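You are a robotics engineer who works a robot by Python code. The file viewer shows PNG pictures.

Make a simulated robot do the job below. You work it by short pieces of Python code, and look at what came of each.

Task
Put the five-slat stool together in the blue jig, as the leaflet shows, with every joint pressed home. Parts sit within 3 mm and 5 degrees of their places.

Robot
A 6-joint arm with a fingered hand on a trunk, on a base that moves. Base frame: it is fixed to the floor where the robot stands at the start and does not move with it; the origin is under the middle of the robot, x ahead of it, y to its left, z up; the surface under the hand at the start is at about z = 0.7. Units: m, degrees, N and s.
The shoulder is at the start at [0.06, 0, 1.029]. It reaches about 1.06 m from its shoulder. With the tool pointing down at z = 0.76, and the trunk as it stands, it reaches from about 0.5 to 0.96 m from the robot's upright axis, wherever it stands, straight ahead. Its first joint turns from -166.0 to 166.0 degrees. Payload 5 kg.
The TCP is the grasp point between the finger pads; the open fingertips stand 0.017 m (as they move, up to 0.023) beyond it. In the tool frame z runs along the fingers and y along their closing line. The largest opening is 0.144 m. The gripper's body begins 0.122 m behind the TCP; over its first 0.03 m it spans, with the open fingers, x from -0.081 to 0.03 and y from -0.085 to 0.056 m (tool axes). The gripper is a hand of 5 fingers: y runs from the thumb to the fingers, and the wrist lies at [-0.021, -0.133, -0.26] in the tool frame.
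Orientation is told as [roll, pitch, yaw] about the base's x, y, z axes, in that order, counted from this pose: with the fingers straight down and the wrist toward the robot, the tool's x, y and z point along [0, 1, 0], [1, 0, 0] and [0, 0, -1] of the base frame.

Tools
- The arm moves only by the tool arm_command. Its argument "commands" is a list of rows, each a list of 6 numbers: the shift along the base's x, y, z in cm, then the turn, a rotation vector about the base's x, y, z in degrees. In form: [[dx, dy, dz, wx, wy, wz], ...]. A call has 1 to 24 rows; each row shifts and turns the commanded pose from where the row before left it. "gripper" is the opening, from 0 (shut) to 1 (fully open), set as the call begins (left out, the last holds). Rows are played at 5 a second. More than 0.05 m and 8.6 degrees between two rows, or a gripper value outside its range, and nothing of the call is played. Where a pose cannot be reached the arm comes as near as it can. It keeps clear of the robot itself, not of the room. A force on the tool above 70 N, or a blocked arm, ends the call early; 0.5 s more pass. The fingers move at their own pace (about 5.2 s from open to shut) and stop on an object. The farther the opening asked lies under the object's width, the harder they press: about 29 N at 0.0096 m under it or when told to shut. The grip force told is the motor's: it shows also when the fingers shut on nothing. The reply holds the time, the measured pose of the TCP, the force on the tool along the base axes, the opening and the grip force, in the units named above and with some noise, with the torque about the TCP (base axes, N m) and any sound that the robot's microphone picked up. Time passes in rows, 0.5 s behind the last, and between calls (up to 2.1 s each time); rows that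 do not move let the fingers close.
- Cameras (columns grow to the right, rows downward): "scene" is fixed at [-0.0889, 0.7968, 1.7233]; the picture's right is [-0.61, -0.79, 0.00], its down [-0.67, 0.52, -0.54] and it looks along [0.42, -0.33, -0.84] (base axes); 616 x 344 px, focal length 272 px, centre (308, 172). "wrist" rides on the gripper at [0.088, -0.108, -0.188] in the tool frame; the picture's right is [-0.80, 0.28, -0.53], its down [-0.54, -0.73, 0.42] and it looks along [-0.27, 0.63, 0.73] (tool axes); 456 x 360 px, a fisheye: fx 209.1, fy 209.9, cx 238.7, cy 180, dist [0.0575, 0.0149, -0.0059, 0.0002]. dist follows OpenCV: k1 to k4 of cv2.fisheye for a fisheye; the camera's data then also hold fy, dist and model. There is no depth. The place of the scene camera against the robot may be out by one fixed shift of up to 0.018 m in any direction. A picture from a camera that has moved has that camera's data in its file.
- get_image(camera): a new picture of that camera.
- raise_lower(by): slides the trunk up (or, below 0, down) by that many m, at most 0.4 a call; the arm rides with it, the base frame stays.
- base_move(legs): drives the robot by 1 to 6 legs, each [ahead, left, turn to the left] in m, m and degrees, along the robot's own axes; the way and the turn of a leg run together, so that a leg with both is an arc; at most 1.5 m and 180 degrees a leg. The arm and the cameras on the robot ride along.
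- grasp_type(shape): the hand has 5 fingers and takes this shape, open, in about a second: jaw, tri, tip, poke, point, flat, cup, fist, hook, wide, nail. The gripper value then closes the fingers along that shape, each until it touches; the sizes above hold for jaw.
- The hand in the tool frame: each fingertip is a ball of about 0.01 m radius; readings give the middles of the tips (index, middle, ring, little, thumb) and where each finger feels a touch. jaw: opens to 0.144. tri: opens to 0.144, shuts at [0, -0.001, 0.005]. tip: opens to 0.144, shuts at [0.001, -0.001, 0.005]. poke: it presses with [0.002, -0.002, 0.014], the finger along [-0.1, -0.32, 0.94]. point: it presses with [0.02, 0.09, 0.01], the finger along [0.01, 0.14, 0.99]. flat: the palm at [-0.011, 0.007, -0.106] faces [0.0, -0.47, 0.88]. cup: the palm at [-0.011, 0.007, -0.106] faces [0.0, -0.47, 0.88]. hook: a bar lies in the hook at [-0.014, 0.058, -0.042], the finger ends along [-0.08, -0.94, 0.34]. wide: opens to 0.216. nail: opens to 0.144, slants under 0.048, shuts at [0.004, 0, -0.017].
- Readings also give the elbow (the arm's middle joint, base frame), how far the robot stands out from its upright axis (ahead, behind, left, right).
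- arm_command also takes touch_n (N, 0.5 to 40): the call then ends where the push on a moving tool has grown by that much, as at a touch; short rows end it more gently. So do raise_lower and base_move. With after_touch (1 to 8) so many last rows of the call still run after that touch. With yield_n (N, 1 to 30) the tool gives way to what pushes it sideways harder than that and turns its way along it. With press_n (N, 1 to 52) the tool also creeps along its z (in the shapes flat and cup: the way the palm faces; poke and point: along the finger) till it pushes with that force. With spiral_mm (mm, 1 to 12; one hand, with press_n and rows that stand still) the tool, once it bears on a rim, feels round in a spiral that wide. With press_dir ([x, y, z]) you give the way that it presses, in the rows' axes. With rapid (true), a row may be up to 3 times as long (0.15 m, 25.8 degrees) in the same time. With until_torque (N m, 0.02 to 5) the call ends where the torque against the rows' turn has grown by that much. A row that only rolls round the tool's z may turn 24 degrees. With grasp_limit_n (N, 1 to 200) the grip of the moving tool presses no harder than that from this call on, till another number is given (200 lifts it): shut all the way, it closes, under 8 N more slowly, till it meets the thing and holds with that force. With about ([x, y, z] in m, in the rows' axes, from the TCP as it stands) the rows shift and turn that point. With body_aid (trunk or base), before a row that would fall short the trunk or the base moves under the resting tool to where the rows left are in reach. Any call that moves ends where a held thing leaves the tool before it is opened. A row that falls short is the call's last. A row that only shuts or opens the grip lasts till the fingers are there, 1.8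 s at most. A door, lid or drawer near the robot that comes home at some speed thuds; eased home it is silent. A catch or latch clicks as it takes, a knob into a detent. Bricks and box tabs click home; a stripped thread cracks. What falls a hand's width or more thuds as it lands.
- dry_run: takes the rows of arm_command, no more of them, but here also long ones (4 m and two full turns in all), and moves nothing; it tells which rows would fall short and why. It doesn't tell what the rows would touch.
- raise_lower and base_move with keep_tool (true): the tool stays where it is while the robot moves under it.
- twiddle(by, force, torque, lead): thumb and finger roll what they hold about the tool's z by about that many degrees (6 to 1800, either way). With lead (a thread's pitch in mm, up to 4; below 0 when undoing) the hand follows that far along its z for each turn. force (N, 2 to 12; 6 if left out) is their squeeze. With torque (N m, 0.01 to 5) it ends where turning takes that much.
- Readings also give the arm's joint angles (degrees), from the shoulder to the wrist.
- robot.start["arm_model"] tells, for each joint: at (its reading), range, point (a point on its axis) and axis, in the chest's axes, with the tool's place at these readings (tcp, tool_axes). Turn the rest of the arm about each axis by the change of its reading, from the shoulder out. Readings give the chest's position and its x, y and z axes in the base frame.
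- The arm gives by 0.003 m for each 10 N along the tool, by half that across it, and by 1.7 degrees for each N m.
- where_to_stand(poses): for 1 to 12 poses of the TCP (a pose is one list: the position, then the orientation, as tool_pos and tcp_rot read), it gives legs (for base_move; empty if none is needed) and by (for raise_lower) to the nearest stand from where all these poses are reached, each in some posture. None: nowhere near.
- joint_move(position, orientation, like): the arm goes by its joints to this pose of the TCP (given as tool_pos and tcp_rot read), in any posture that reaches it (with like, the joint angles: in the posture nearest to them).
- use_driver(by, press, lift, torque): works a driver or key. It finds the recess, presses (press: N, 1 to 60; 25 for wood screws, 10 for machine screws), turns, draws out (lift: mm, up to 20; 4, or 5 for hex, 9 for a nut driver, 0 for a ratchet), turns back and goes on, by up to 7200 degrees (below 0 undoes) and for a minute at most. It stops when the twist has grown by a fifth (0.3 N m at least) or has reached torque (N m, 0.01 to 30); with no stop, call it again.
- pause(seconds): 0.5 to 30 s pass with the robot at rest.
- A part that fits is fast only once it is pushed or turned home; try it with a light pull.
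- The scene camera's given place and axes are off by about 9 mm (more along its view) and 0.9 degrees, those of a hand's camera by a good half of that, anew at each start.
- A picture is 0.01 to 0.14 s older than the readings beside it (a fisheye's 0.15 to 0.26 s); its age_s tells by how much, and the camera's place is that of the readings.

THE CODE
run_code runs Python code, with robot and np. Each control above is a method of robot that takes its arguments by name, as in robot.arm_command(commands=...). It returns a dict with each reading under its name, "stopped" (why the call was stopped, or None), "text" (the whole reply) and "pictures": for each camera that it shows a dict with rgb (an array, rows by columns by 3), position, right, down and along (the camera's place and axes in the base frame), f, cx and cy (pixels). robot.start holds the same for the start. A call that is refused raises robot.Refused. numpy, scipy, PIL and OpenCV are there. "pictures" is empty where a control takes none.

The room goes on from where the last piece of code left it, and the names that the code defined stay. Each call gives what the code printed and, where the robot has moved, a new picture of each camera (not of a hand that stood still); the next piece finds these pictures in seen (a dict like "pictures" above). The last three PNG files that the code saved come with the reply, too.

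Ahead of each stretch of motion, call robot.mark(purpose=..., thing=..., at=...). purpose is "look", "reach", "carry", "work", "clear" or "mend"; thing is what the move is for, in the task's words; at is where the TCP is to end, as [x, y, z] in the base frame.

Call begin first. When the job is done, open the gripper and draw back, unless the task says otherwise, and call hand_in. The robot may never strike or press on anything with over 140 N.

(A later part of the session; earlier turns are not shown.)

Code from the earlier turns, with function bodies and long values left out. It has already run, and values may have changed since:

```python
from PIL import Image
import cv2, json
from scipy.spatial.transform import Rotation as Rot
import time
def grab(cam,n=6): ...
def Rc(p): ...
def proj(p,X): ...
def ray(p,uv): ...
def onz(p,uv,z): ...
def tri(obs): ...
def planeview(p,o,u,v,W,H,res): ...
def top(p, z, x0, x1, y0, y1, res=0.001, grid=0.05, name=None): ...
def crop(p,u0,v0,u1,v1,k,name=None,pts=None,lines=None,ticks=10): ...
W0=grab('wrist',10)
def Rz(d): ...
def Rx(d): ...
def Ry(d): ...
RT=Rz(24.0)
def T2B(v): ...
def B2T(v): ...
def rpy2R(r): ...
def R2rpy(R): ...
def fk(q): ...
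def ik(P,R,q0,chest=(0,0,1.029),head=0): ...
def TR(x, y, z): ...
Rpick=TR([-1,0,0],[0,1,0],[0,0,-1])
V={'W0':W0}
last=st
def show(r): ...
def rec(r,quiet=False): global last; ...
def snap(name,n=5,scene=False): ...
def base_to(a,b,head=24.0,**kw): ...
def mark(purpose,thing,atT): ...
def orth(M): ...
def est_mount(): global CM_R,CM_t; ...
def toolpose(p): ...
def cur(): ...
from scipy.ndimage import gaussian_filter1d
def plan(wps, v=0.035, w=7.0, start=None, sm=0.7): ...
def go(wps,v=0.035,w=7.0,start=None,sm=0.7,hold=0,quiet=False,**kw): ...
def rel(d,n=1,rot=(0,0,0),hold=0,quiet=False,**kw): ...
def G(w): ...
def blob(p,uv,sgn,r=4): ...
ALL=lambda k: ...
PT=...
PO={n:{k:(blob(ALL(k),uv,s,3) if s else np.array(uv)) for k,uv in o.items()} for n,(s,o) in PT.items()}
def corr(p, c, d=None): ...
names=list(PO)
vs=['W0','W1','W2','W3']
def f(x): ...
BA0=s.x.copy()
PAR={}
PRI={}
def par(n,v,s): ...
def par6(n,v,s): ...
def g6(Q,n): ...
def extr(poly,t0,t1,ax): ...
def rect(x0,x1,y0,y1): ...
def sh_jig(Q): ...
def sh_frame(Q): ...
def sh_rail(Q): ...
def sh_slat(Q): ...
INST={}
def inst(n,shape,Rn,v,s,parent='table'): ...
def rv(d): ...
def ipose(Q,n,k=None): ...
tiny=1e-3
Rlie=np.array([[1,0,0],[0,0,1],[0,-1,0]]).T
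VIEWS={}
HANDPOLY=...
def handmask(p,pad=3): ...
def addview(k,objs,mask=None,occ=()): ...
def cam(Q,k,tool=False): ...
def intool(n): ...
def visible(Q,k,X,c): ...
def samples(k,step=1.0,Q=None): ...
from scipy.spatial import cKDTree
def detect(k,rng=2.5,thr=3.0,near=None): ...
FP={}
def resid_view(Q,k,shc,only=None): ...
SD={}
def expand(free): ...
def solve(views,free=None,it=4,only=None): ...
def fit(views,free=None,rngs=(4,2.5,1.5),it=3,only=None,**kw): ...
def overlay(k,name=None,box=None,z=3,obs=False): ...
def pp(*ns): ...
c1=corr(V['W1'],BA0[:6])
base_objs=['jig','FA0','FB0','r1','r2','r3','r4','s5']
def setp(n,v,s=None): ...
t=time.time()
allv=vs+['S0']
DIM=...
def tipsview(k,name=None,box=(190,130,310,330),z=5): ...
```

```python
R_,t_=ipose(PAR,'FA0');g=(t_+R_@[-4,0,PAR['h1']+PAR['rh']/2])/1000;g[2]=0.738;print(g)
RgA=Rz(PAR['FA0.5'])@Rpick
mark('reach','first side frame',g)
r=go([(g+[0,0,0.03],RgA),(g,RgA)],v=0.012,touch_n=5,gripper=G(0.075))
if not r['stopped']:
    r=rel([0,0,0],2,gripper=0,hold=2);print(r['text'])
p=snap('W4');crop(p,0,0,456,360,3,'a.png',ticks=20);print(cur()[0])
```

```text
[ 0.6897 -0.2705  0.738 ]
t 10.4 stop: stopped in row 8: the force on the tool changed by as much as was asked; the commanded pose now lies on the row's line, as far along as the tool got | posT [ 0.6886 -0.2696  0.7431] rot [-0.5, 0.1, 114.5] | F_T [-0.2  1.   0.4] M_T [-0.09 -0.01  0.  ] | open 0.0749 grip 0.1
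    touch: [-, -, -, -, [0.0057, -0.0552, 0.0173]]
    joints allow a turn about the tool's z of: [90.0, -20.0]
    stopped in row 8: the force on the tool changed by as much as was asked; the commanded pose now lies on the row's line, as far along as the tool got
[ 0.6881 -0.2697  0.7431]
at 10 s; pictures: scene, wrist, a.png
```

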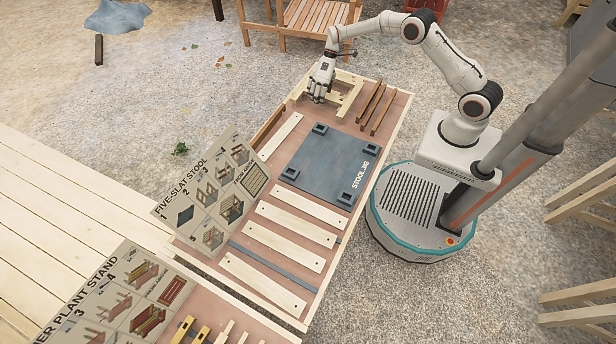

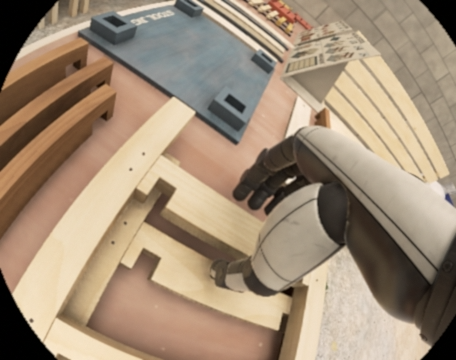

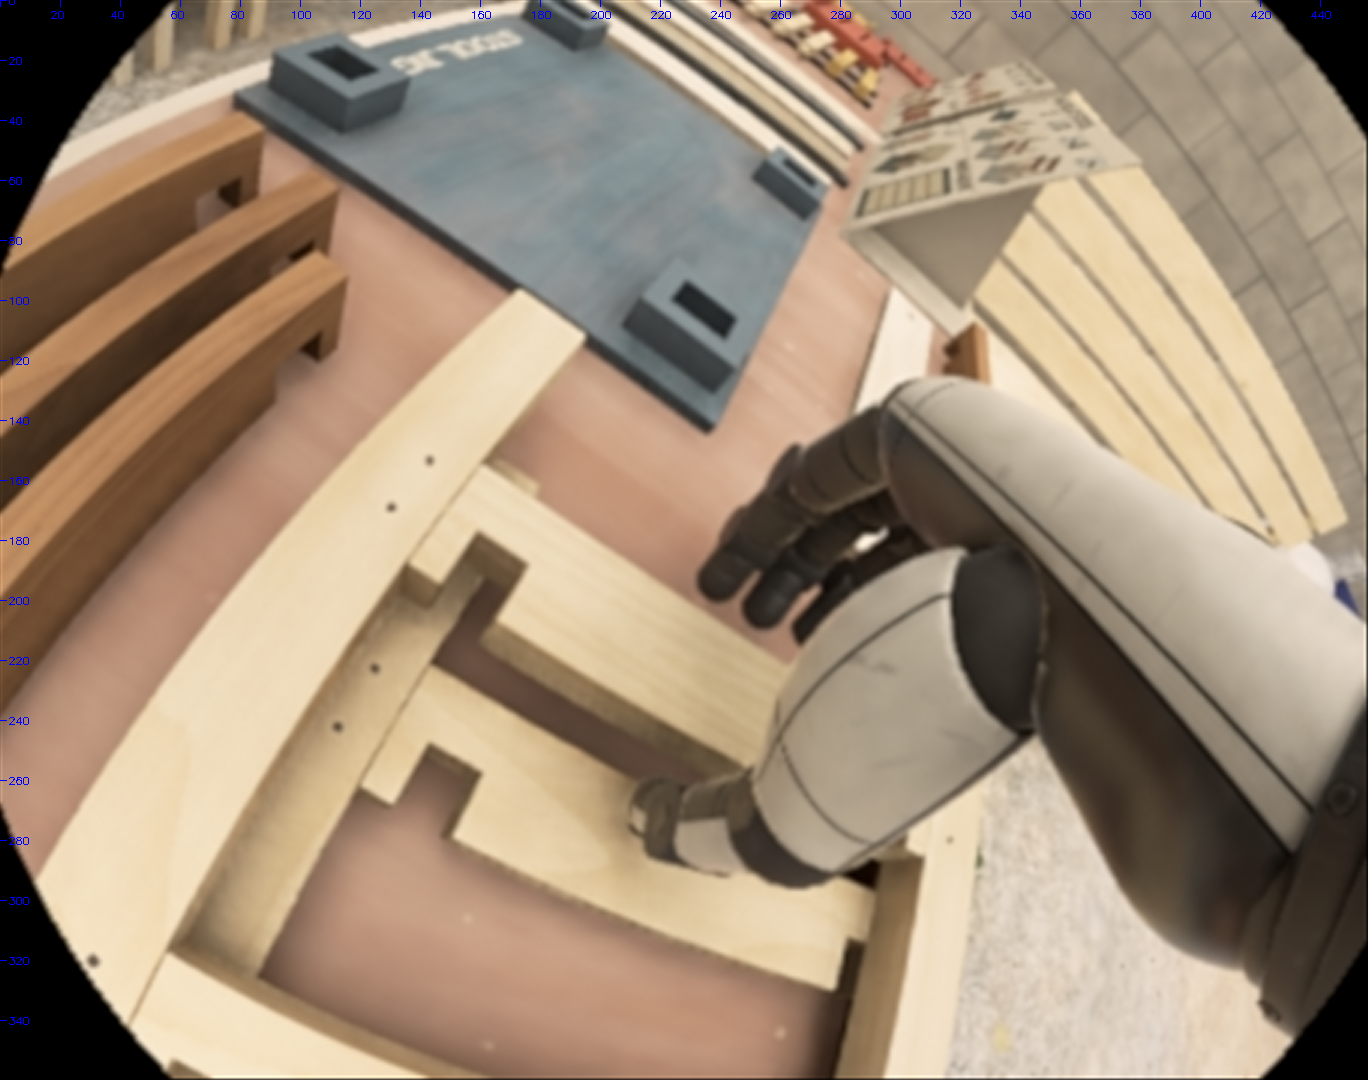

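```python
r=rel([0,0,0.001],1,gripper=0,hold=9);print(r['text'])
p=snap('W5');print(cur()[0])
setp('zt',700.3,0.7)
addview('W4',base_objs);allv=['W0','W1','W2','W3','W4','S0']
print(solve(['W0','W1','W2','W3','S0']));print(fit(allv,rngs=(2.5,1.5),it=3));pp(*DIM);pp('wc','sc',*base_objs,*['v'+k for k in allv[:-1]])
```

```text
t 12.6 stop: None | posT [ 0.688  -0.2703  0.7444] rot [-0.4, -0.3, 114.9] | F_T [ 0.4 -0.1  0. ] M_T [0.03 0.03 0.14] | open 0.0375 grip 28.9
    mean force: [-0.12, 0.21, 0.0]
    touch: [[0.0085, 0.0204, 0.0059], [-0.0161, 0.0201, 0.0052], [-0.0384, 0.0192, -0.0007], -, [-0.0002, -0.0257, 0.0041]]
    joints allow a turn about the tool's z of: [90.0, -20.0]
clock: 12.6
tool_pos: [0.7385, 0.0329, 0.7444]
tcp_rot: [-0.4, -0.3, 114.9]
contact_force: [0.4, 0.1, 0.0]
mean force: [-0.12, 0.21, 0.0]
torque: [0.02, 0.04, 0.14]
opening: 0.0375
finger_force: 28.9
shape: jaw
fingertips: [[0.0082, 0.0275, 0.0058], [-0.0158, 0.0288, 0.0048], [-0.0397, 0.0274, 0.0006], [-0.0598, 0.0257, -0.0173], [-0.0002, -0.0334, 0.004]]
touch: [[0.0085, 0.0204, 0.0059], [-0.0161, 0.0201, 0.0052], [-0.0384, 0.0192, -0.0007], -, [-0.0002, -0.0257, 0.0041]]
joint angles: [15.4, 57.6, 0.0, 63.6, 11.6, 87.8, -147.5]
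elbow: [0.444, -0.1353, 1.1851]
joints allow a turn about the tool's z of: [90.0, -20.0]
trunk travel left (down, up): [-0.438, 0.152]
robot x, y, heading: [0.0707, -0.2137, 24.0]
stands out: [0.795, 0.319, 0.319, 0.319]
chest position: [0.0745, -0.21, 1.0287]
chest axes: [[0.9118, 0.4106, -0.0017], [-0.4106, 0.9118, 0.0], [0.0016, 0.0007, 1.0]]
[ 0.6875 -0.2707  0.743 ]
{'W0': (1362, 0.1), 'W1': (1258, 0.13), 'W2': (1303, 0.13), 'W3': (1439, 0.13), 'S0': (555, 0.13)}
{'W0': (1346, 0.11), 'W1': (1248, 0.14), 'W2': (1290, 0.14), 'W3': (1435, 0.09), 'W4': (1432, 0.1), 'S0': (554, 0.14)}
zt=700.29(0.69) Wc=263.24(0.82) Lc=288.72(0.92) si_a=36.91(0.29) si_b=26.63(0.22) so_a=64.06(0.25) so_b=54.38(0.23) jt=12.14(0.19) jh=36.52(0.22) ja=346.94(1.09) jb=384.93(1.22) lw=35.68(0.12) th=24.80(0.13) H=300.34(0.96) h1=85.14(0.31) rh=45.80(0.16) rh2=46.23(0.25) nu=91.38(0.32) nw=19.90(0.18) nd=23.00(0.13) nu2=91.09(0.32) nd2=23.39(0.26) RL=341.74(1.19) Rh=44.53(0.18) Rt=18.64(0.07) Rn=27.27(0.45) Rd=22.68(0.39) SL=344.33(1.65) Sw=56.57(0.29) St=11.33(0.26) eb=-0.00(0.01) 

 wc [ 1.57 -2.82  2.62  0.46 -0.1   0.08] [1.05 0.73 1.23 0.15 0.12 0.19] 
 sc [ 4.22 -5.41 12.21  0.85  0.07  0.22] [4.75 2.05 4.47 0.07 0.16 0.22] 
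 jig [482.48  74.94   0.     0.     0.     0.19] [1.4  1.13 0.   0.   0.   0.25] 
 FA0 [ 691.33 -162.63   38.04    0.      0.      0.29] [0.81 0.94 0.2  0.   0.   0.25] 
 FB0 [ 713.73 -222.59   12.24    0.      0.      0.23] [0.87 1.02 0.27 0.   0.   0.26] 
 r1 [ 378.71 -335.15    0.      0.      0.     -0.66] [1.03 1.11 0.   0.   0.   0.26] 
 r2 [ 438.66 -341.08    0.      0.      0.      0.67] [0.97 1.01 0.   0.   0.   0.26] 
 r3 [ 477.86 -378.84    0.      0.      0.      0.32] [1.05 0.96 0.   0.   0.   0.26] 
 r4 [847.28  48.28   0.     0.     0.     1.06] [1.61 1.9  0.   0.   0.   0.26] 
 s5 [772.43  46.24   0.     0.     0.    -2.96] [1.47 1.46 0.   0.   0.   0.26] 
 vW0 [-3.48 -1.31 -2.69 -0.15  0.28 -0.17] [0.94 0.9  0.79 0.07 0.07 0.06] 
 vW1 [ 1.89  0.33 -0.31 -0.29 -0.2  -0.01] [0.75 0.75 0.67 0.06 0.07 0.06] 
 vW2 [ 0.47 -0.78 -0.11 -0.12 -0.03 -0.06] [0.48 0.53 0.5  0.06 0.06 0.06] 
 vW3 [-0.91 -0.26 -1.06  0.2   0.22  0.31] [0.43 0.43 0.41 0.06 0.06 0.06] 
 vW4 [-0.12  0.21  0.58  0.09 -0.02 -0.05] [0.43 0.43 0.42 0.06 0.06 0.06]
at 13 s; pictures: scene, wrist
```

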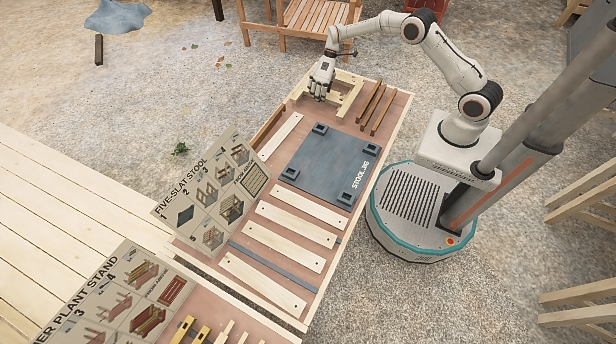

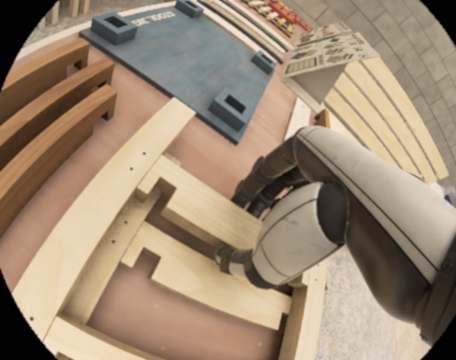

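```python
for nm,o in dict(TR=dict(S0=(233,123.5),W3=(360,62.5),W4=(381,54)),BR=dict(S0=(272.5,175.5),W3=(264,86),W4=(280,77)),TL=dict(S0=(149.7,212),W4=(341,20)),BL=dict(S0=(213,259),W3=(286,37))).items():
    print(nm,tri([(cam(PAR,k),uv) for k,uv in o.items()]))
mark('carry','first side frame',[0.487,0.219,0.82])
P,R=cur()
r=go([(P+[0,0,0.02],R,0.008),(P+[0,0,0.08],R,0.02)],hold=2);print(r['text'])
p=snap('W6',scene=True);crop(p,0,0,456,360,3,'a.png',ticks=20);
```

```text
TR (array([0.8313, 0.2541, 0.9617]), [array([-0.7, -1.1]), array([-0.7, -0.6]), array([-1. ,  0.4])])
BR (array([0.6829, 0.2588, 0.7043]), [array([0., 0.]), array([0.2, 0.1]), array([-0.1, -0. ])])
TL (array([0.7795, 0.6776, 0.9735]), [array([8.8, 7.9]), array([7.6, 1.2])])
BL (array([0.6491, 0.6773, 0.7877]), [array([-0.6, -0.3]), array([-0.5, -0.1])])
t 14.4 stop: stopped in row 8: the held thing left the tool; the commanded pose is now the measured one | posT [ 0.6907 -0.2708  0.8216] rot [-0.6, -0.1, 114.5] | F_T [-0.1 -0.4  0.3] M_T [ 0.01 -0.02 -0.02] | open 0.0178 grip 0.0
    joints allow a turn about the tool's z of: [80.0, -20.0]
    heard: thud
    stopped in row 8: the held thing left the tool; the commanded pose is now the measured one
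clock: 14.4
tool_pos: [0.7411, 0.0335, 0.8216]
tcp_rot: [-0.6, -0.1, 114.5]
contact_force: [0.1, -0.4, 0.3]
torque: [0.02, -0.01, -0.02]
opening: 0.0178
finger_force: 0.0
shape: jaw
fingertips: [[0.0087, 0.0142, 0.0047], [-0.0143, 0.0185, 0.0051], [-0.0388, 0.0207, 0.0005], [-0.0605, 0.02, -0.0179], [-0.0006, -0.0142, 0.0024]]
joint angles: [15.4, 51.8, 0.0, 62.6, 7.9, 94.7, -145.9]
elbow: [0.4279, -0.1428, 1.218]
joints allow a turn about the tool's z of: [80.0, -20.0]
trunk travel left (down, up): [-0.438, 0.152]
robot x, y, heading: [0.0707, -0.2137, 24.0]
stands out: [0.797, 0.319, 0.319, 0.319]
chest position: [0.0743, -0.21, 1.0287]
chest axes: [[0.9118, 0.4106, -0.0016], [-0.4106, 0.9118, 0.0], [0.0014, 0.0007, 1.0]]
heard: thud
stopped in row 8: the held thing left the tool; the commanded pose is now the measured one
at 15 s; pictures: scene, wrist, a.png
```

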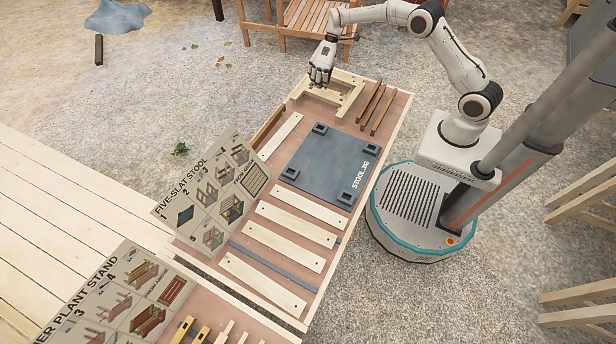

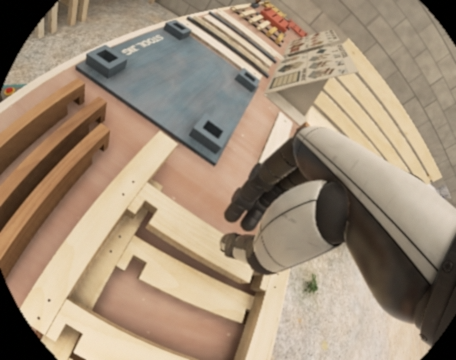

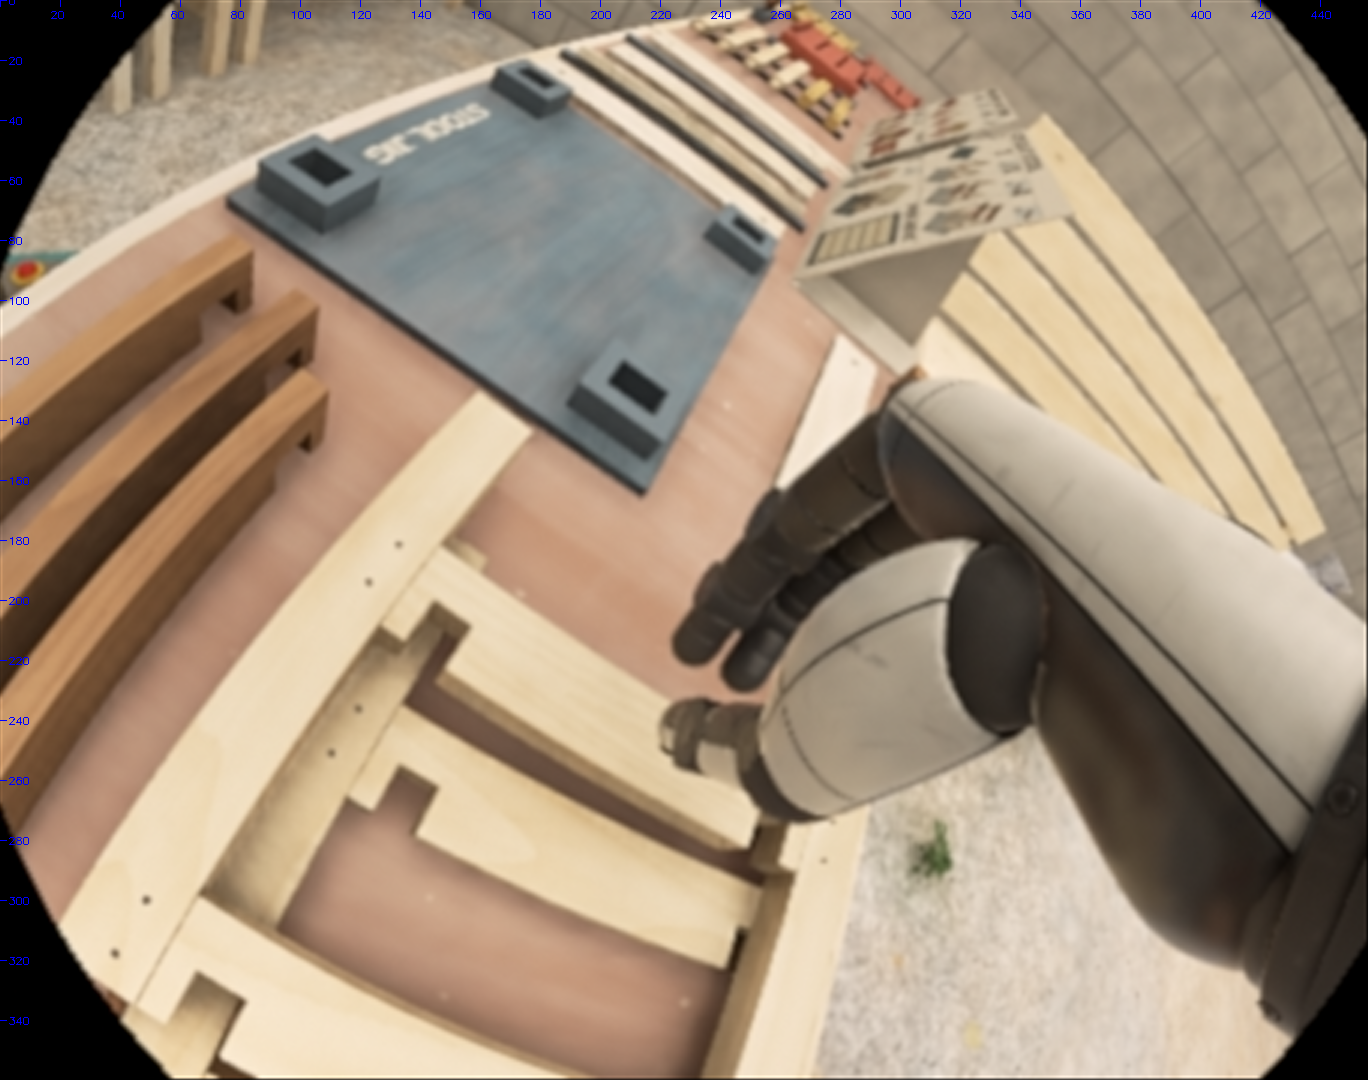

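```python
def clone(n,o,s=None,parent=None):
    inst(n,INST[o][0],INST[o][1],g6(PAR,o),s if s is not None else [PRI[o+'.%d'%i][1] for i in range(6)],parent or INST[o][2])
clone('FA1','FA0');clone('FB1','FB0')
objs1=['jig','FA1','FB1','r1','r2','r3','r4','s5']
def addv(k,objs,sig=(1,.15),**kw):
    par6('v'+k,np.zeros(6),[sig[0]]*3+[sig[1]]*3); addview(k,objs,**kw)
addv('W6',objs1)
print(fit(['W6'],['vW6','FA1','FB1'],rngs=(4,2.5,1.5)));pp('vW6','FA1','FB1')
overlay('W6','a.png')
def ptop(k,z,a0,a1,b0,b1,res=0.0005,grid=0.02,name=None): return top(cam(PAR,k),z,a0,a1,b0,b1,res,grid,name)
Image.fromarray(np.hstack([ptop(k,0.7003,0.52,0.92,-0.62,-0.42,0.0004) for k in('W0','W1','W2')])).save('b.png')
Image.fromarray(np.hstack([ptop(k,0.738,0.52,0.92,-0.58,-0.38,0.0004) for k in('W0','W1','W2')])).save('c.png')
```

```text
{'W6': (1301, 0.1)}

 vW6 [ 0.33  1.42  1.55  0.05 -0.12  0.  ] [0.23 0.19 0.21 0.02 0.03 0.03] 
 FA1 [ 694.44 -164.79   38.07    0.      0.     -1.97] [0.14 0.18 0.26 0.   0.   0.03] 
 FB1 [ 713.79 -223.02   11.86    0.      0.      0.29] [0.38 0.28 0.82 0.   0.   0.12]
at 15 s; pictures: a.png, b.png, c.png
```

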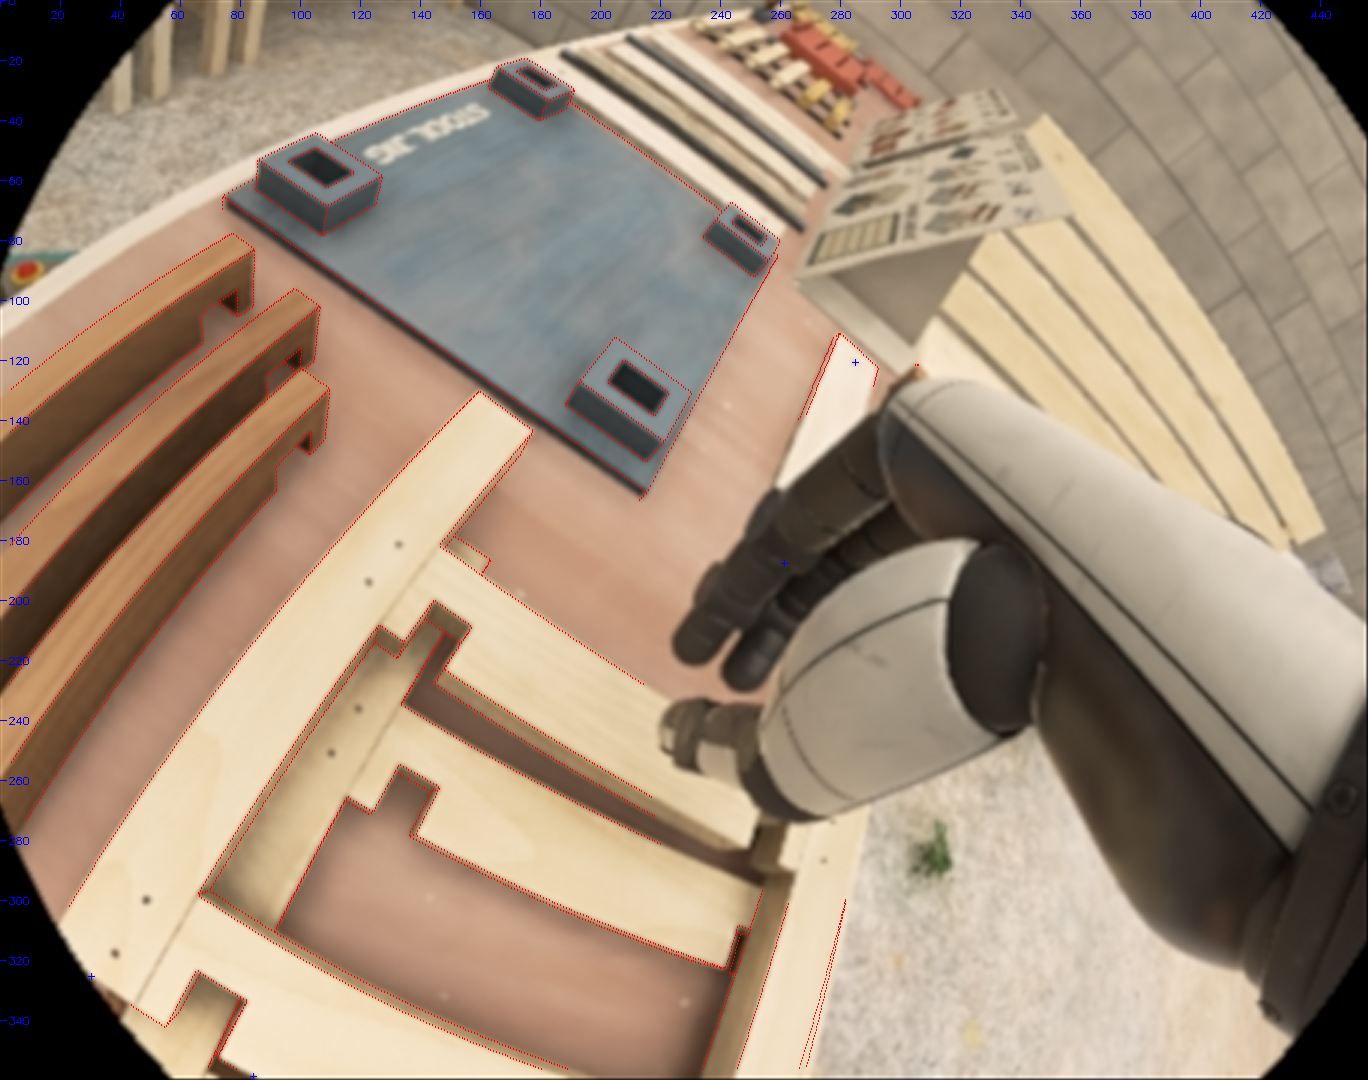

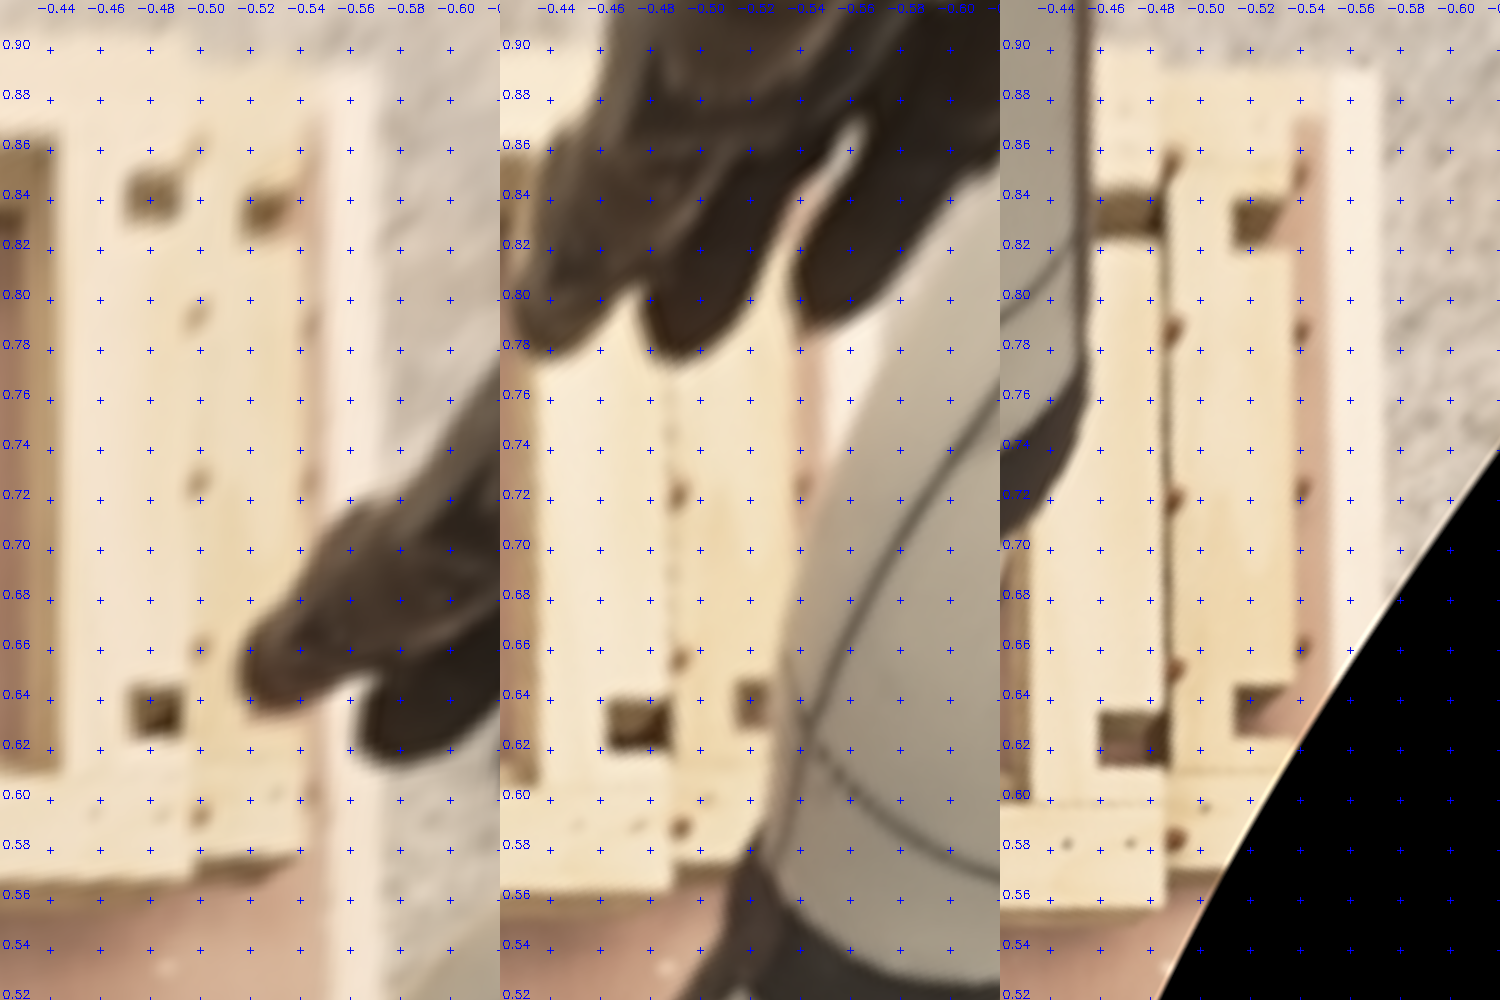

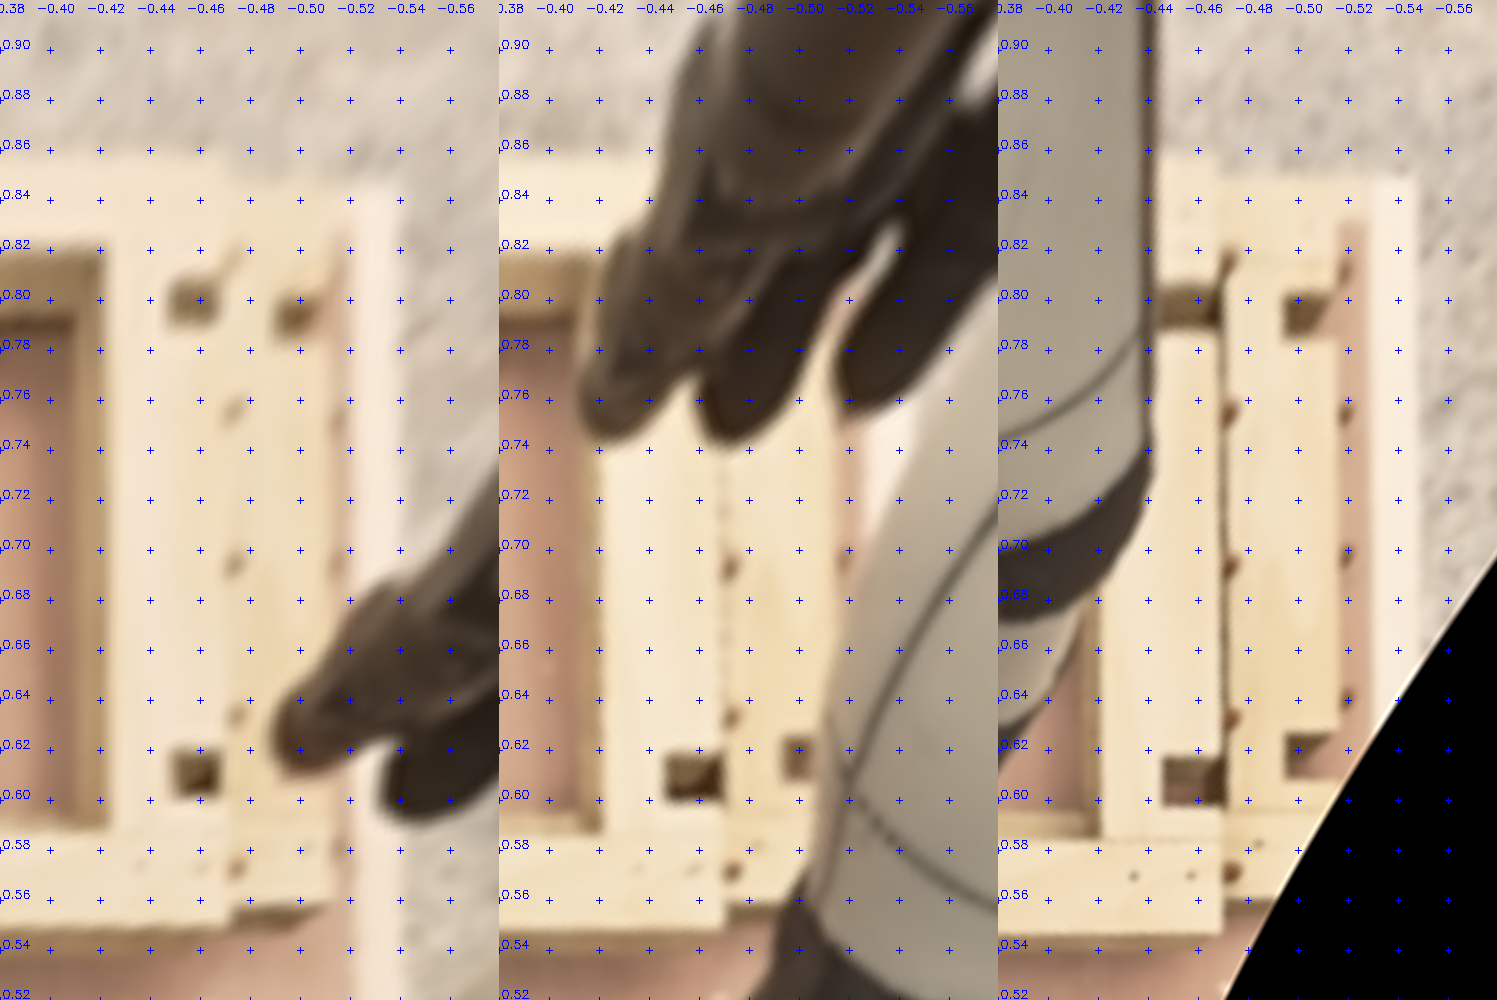

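```python
setp('dp',61,1);setp('dl',11,2)
R_,t_=ipose(PAR,'FA1');g=(t_+R_@[-24,0,PAR['H']-PAR['rh2']/2-1.5])/1000;g[2]=0.7425;print(g)
RgA=Rz(PAR['FA1.5'])@Rpick
mark('mend','first side frame',g)
r=base_to(-0.022,-0.32)
r=go([(g+[0,0,0.035],RgA)],v=0.02,gripper=G(0.075),hold=1)
p=snap('W7');addv('W7',objs1,sig=(3,.3))
print(fit(['W7'],['vW7'],rngs=(5,4,2.5,1.5)));pp('vW7');overlay('W7','a.png');print(last['opening'])
```

```text
[ 0.661  -0.4395  0.7425]
t 16.2 stop: None | posT [ 0.691  -0.3649  0.8219] rot [-0.5, -0.1, 114.6] | F_T [-0.4 -0.2 -0.1] M_T [-0.01  0.02 -0.02] | open 0.0 grip 3.2
t 18.0 stop: None | posT [ 0.6612 -0.4392  0.7757] rot [0.1, 0.0, 112.3] | F_T [ 0.4 -0.4 -0.3] M_T [ 0.   -0.04 -0.01] | open 0.0735 grip 0.1
    joints allow a turn about the tool's z of: [90.0, -20.0]
{'W7': (1311, 0.11)}

 vW7 [ 1.76  1.09  0.85  0.06 -0.06  0.02] [0.11 0.09 0.08 0.01 0.02 0.02] 
0.0735
at 18 s; pictures: scene, wrist, a.png
```

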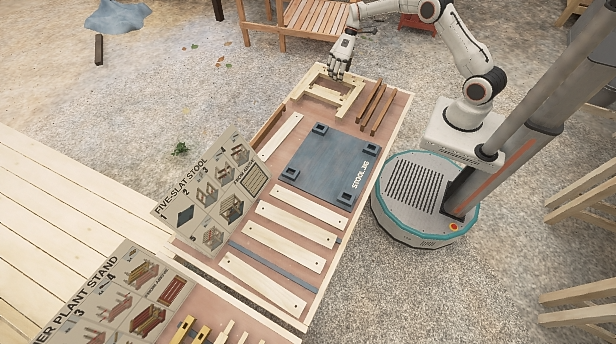

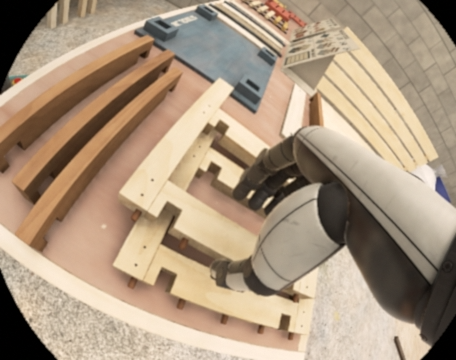

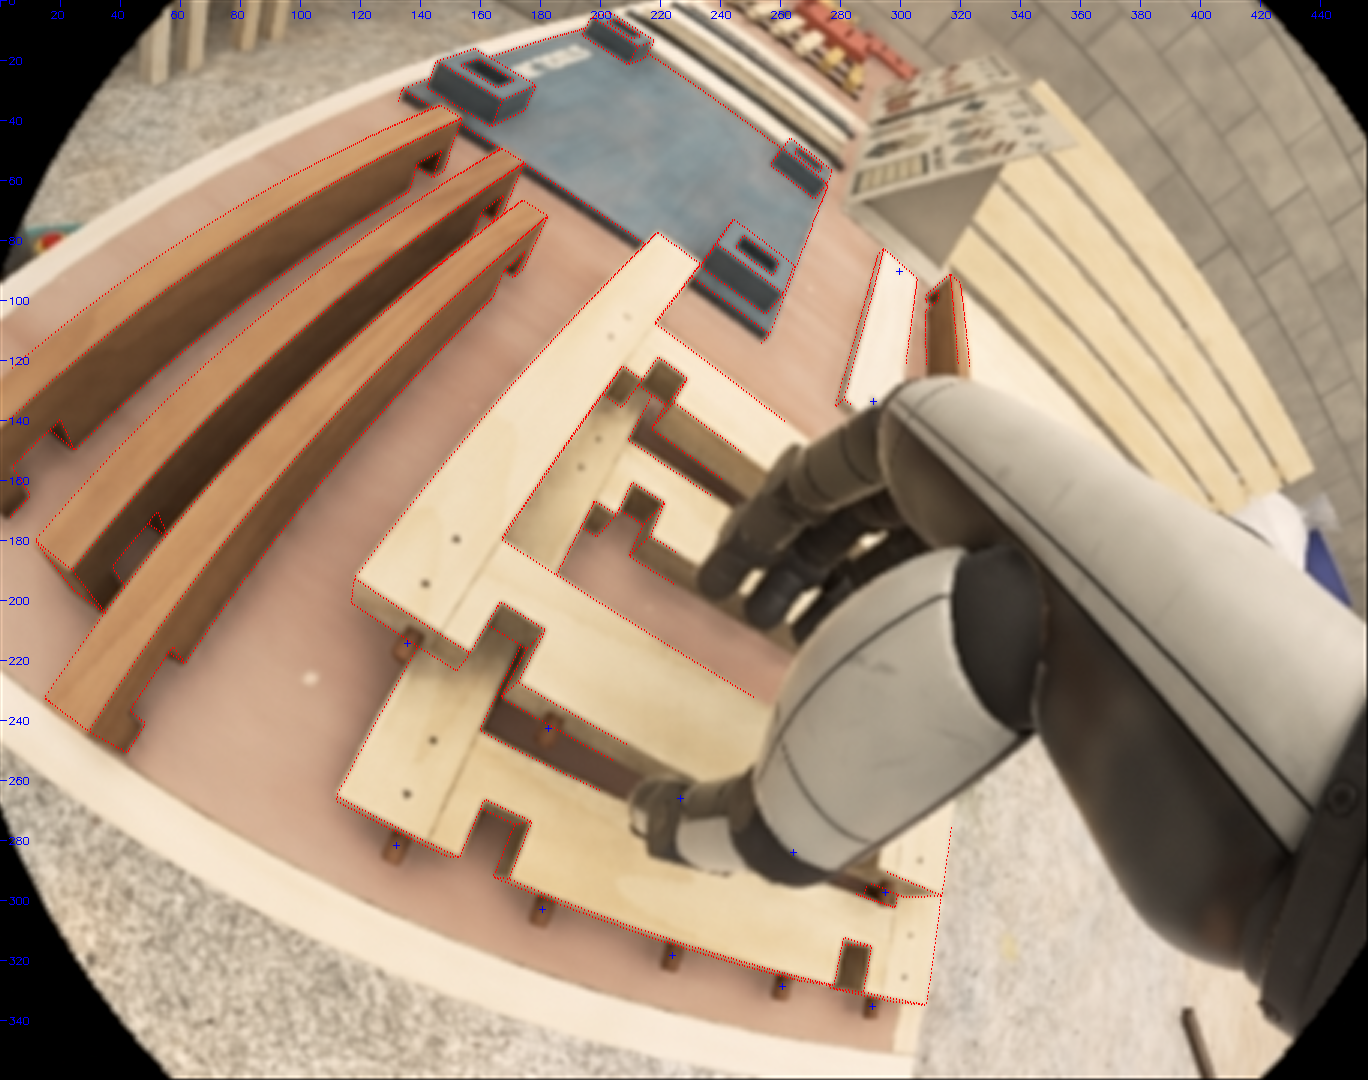

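```python
def voff(k):
    # model-frame TCP minus reported TCP (m), and rotation
    c1=cam(PAR,k);c0=cam(PAR,k,True);D=Rc(c1).T@Rc(c0);P=VIEWS[k]['tool'][0]
    return c1['position']+D@(P-c0['position'])-P,np.degrees(Rot.from_matrix(D).as_rotvec())
for k in['W1','W2','W3','W4','W6','W7']: print(k,voff(k))
g2=g-voff('W7')[0]*[1,1,0];g2[2]=0.7430
r=go([(g2,RgA)],v=0.012,touch_n=6)
r=rel([0,0,0],1,gripper=0,hold=2);print(r['fingertips'])
Pg,Rg=cur();print(Pg)
def tip_pose(phi,Pg,Rg,name,off,hp):
    R_,t_=ipose(PAR,name);t_=t_/1000-off;ax=-R_[:,0];hdir=R_[:,2];foot=t_-[0,0,PAR['th']/2000]
    p1=np.degrees(np.arcsin(0.025/hp)) if hp else 0
    A=rv(ax*min(phi,p1));c=foot+hdir*hp;P=c+A@(Pg-c);foot=c+A@(foot-c)
    B=rv(ax*max(phi-p1,0));P=foot+B@(P-foot)
    return P,RT@B@A@RT.T@Rg
offA=voff('W7')[0]*[1,1,0]
for ph in(0,10,25,45,70,90): P_,R2=tip_pose(ph,Pg,Rg,'FA1',offA,0.058);print(ph,P_,ik(T2B(P_),R2,last['joint angles'],last['chest position'],24.2)[0].round())
mark('carry','first side frame',[0.506,0.215,0.99])
if last['finger_force']>20:
    r=go([tip_pose(ph,Pg,Rg,'FA1',offA,0.058) for ph in np.arange(3,31,3)],w=3.5,hold=2)
    print(r['fingertips'])
p=snap('W8',scene=True);crop(p,0,0,456,360,3,'a.png',ticks=20);
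```

```text
W1 (array([-0.0011, -0.0015,  0.0004]), array([ 0.0542,  0.3421, -0.0661]))
W2 (array([0.0002, 0.0001, 0.0005]), array([-0.1305,  0.0454, -0.0105]))
W3 (array([-0.0011,  0.0001,  0.0009]), array([ 0.3646,  0.0919, -0.2159]))
W4 (array([-0.    ,  0.0005, -0.0005]), array([0.043 , 0.0092, 0.0973]))
W6 (array([ 0.001 ,  0.0001, -0.0017]), array([-0.025 ,  0.1004,  0.0732]))
W7 (array([ 0.0019,  0.0003, -0.0002]), array([0.0191, 0.0745, 0.0451]))
t 20.0 stop: None | posT [ 0.6622 -0.4382  0.7433] rot [0.0, 0.2, 111.7] | F_T [0.4 0.5 0.2] M_T [ 0.06  0.08 -0.01] | open 0.0735 grip 0.2
    joints allow a turn about the tool's z of: [190.0, -20.0]
t 22.2 stop: None | posT [ 0.6618 -0.4383  0.7433] rot [0.2, 0.0, 112.0] | F_T [ 0.9 -0.9  0.3] M_T [0.04 0.02 0.12] | open 0.035 grip 29.0
    mean force: [-0.17, 0.5, 0.3]
    touch: [[0.01, 0.0195, 0.0057], [-0.0159, 0.0198, 0.005], [-0.0387, 0.0188, 0.0008], -, [-0.0003, -0.0259, 0.004]]
    joints allow a turn about the tool's z of: [190.0, -20.0]
[[0.0091, 0.0268, 0.0065], [-0.0153, 0.0285, 0.005], [-0.0391, 0.0276, 0.0013], [-0.061, 0.0243, -0.0171], [0.0007, -0.0335, 0.0034]]
[ 0.6609 -0.4392  0.7436]
0 [ 0.6609 -0.4392  0.7436] [  22.   57.    0.   66.    9.   90. -151.]
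10 [ 0.6611 -0.4328  0.781 ] [  18.   49.    0.   71.    4.   83. -141.]
25 [ 0.6618 -0.4114  0.8337] [   9.   41.    0.   75.   -9.   78. -125.]
45 [ 0.6639 -0.3519  0.9079] [  -5.   38.    0.   71.  -33.   85. -105.]
70 [ 0.6675 -0.2474  0.9654] [ -22.   50.    0.   52.  -67.  114. -100.]
90 [ 0.6707 -0.1524  0.9759] [ -33.   78.    0.   12. -116.  157. -135.]
t 25.4 stop: None | posT [ 0.6626 -0.4     0.8536] rot [0.1, 29.9, 112.0] | F_T [ 0.5  1.  -4.3] M_T [-0.04  0.11  0.03] | open 0.0345 grip 28.9
    mean force: [0.18, 0.58, -3.26]
    touch: [[0.0093, 0.0211, 0.0065], [-0.0162, 0.0205, 0.005], [-0.0395, 0.0192, 0.0001], -, [0.0007, -0.0251, 0.0037]]
    joints allow a turn about the tool's z of: [50.0, -40.0]
[[0.0091, 0.0268, 0.0065], [-0.0153, 0.0285, 0.005], [-0.0387, 0.0276, 0.0003], [-0.0606, 0.0226, -0.017], [0.0001, -0.033, 0.004]]
at 25 s; pictures: scene, wrist, a.png
```

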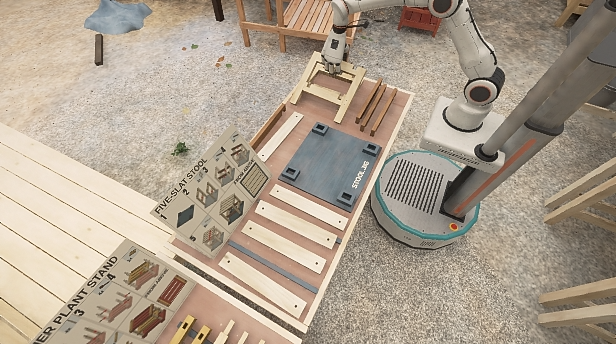

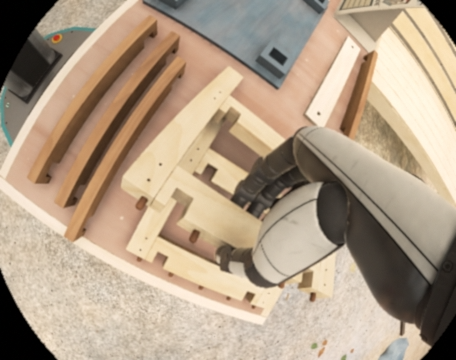

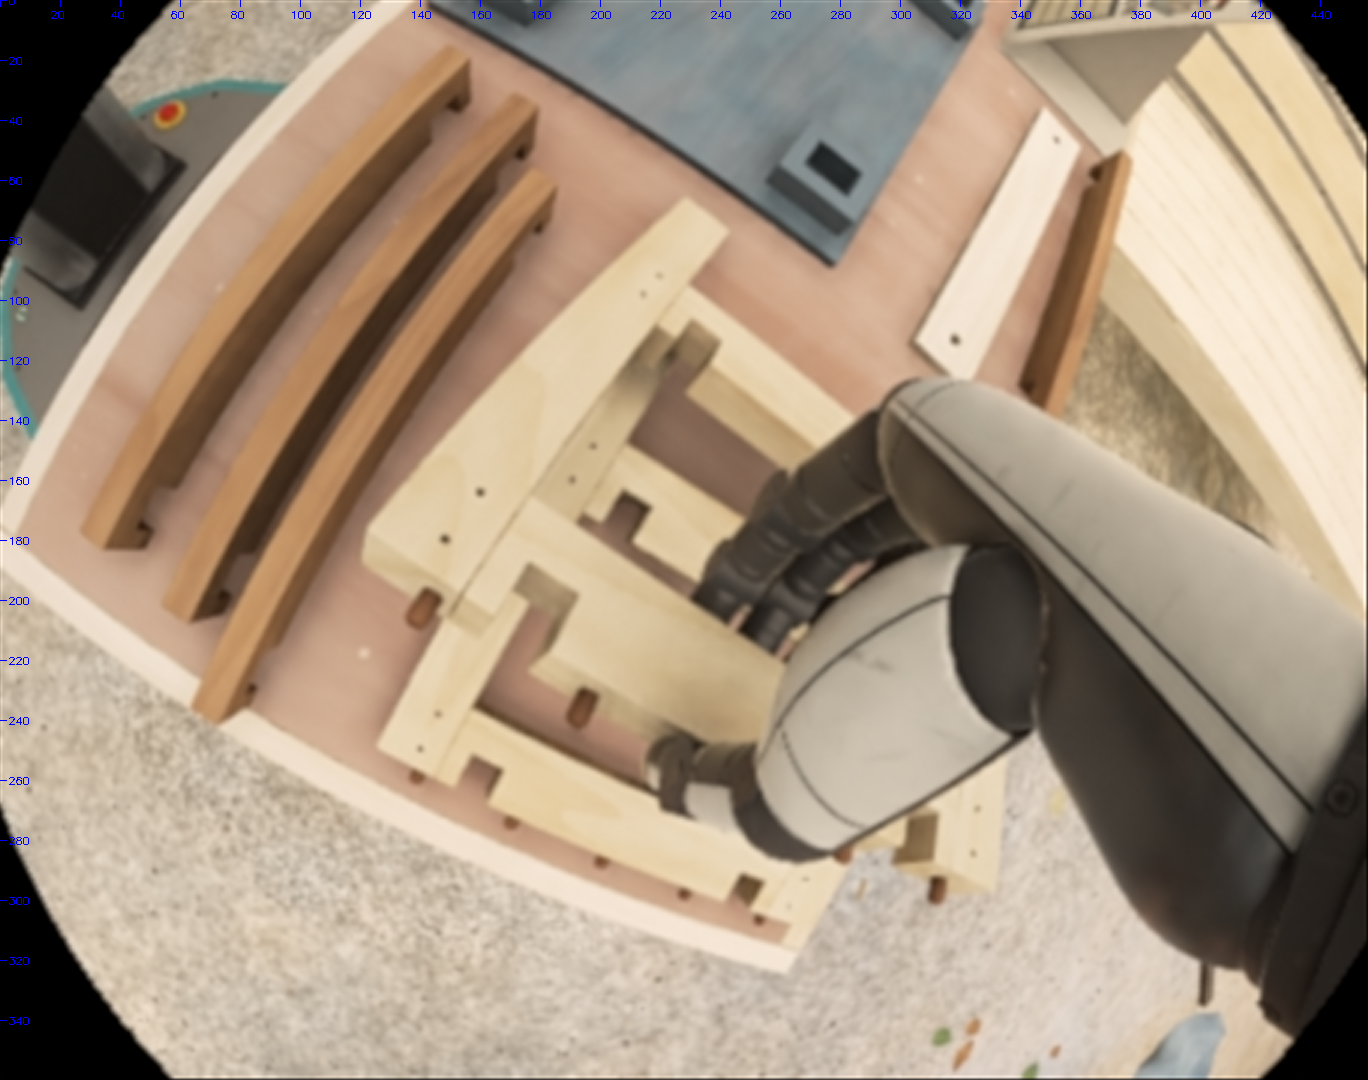

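```python
def to_tool(n,src,Pt,Rt,s=(6,6,6,6,6,6),k=None):
    # instance held in the tool; Pt table frame (model), Rt base frame
    R_,t_=ipose(PAR,src,k);Rt=RT.T@Rt
    Rrel=Rt.T@R_;Rn=np.round(Rrel)
    inst(n,INST[src][0],Rn,[*(Rt.T@(t_-Pt*1000)),*np.degrees(Rot.from_matrix(Rrel@Rn.T).as_rotvec())],s,'tool')
to_tool('FAh','FA1',Pg+offA,Rg);pp('FAh')
stat=['jig','FB1','r1','r2','r3','r4','s5']
addv('W8',stat+['FAh'],sig=(2,.3))
print(fit(['W8'],['vW8','FAh'],rngs=(4,2.5,1.5)));pp('vW8','FAh');print(voff('W8'));overlay('W8','a.png')
for bb in(-0.15,-0.05,0.05):
    q=last['joint angles']
    for ph in(30,50,70,90):
        P_,R2=tip_pose(ph,Pg,Rg,'FA1',offA,0.058);q,e,_=ik(T2B(P_),R2,q,T2B([-0.02,bb,1.029]),24.2);print(bb,ph,q.round(),round(e))
```

```text
FAh [-22.09 275.     5.3    0.02  -0.15  -0.03] [0 0 0 0 0 0] 
{'W8': (1559, 0.1)}

 vW8 [ 0.86 -0.71 -0.27 -0.09 -0.12 -0.22] [0.19 0.27 0.13 0.03 0.03 0.02] 
 FAh [-26.75 276.67   7.43   0.32   0.2    0.77] [0.13 0.14 0.2  0.06 0.09 0.04] 
(array([0.0002, 0.0005, 0.0005]), array([-0.1939,  0.0263,  0.1844]))
-0.15 30 [  20.   47.    0.   62.  -19.   87. -136.] 0
-0.15 50 [   6.   39.    0.   69.  -38.   85. -115.] 0
-0.15 70 [  -8.   41.    0.   67.  -62.   97. -100.] 0
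-0.15 90 [ -21.   54.    0.   55.  -87.  118. -101.] 0
-0.05 30 [  28.   57.    0.   45.  -24.   98. -146.] 0
-0.05 50 [  15.   42.    0.   63.  -38.   86. -124.] 0
-0.05 70 [   0.   40.    0.   69.  -61.   90. -104.] 0
-0.05 90 [-13.  48.   0.  66. -84. 106. -96.] 0
0.05 30 [  34.   75.    0.   12.  -33.  117. -161.] 14
0.05 50 [  23.   49.    0.   51.  -39.   90. -134.] 0
0.05 70 [   9.   41.    0.   67.  -59.   85. -110.] 0
0.05 90 [ -5.  45.   0.  71. -83.  96. -94.] 0
at 25 s; pictures: a.png
```

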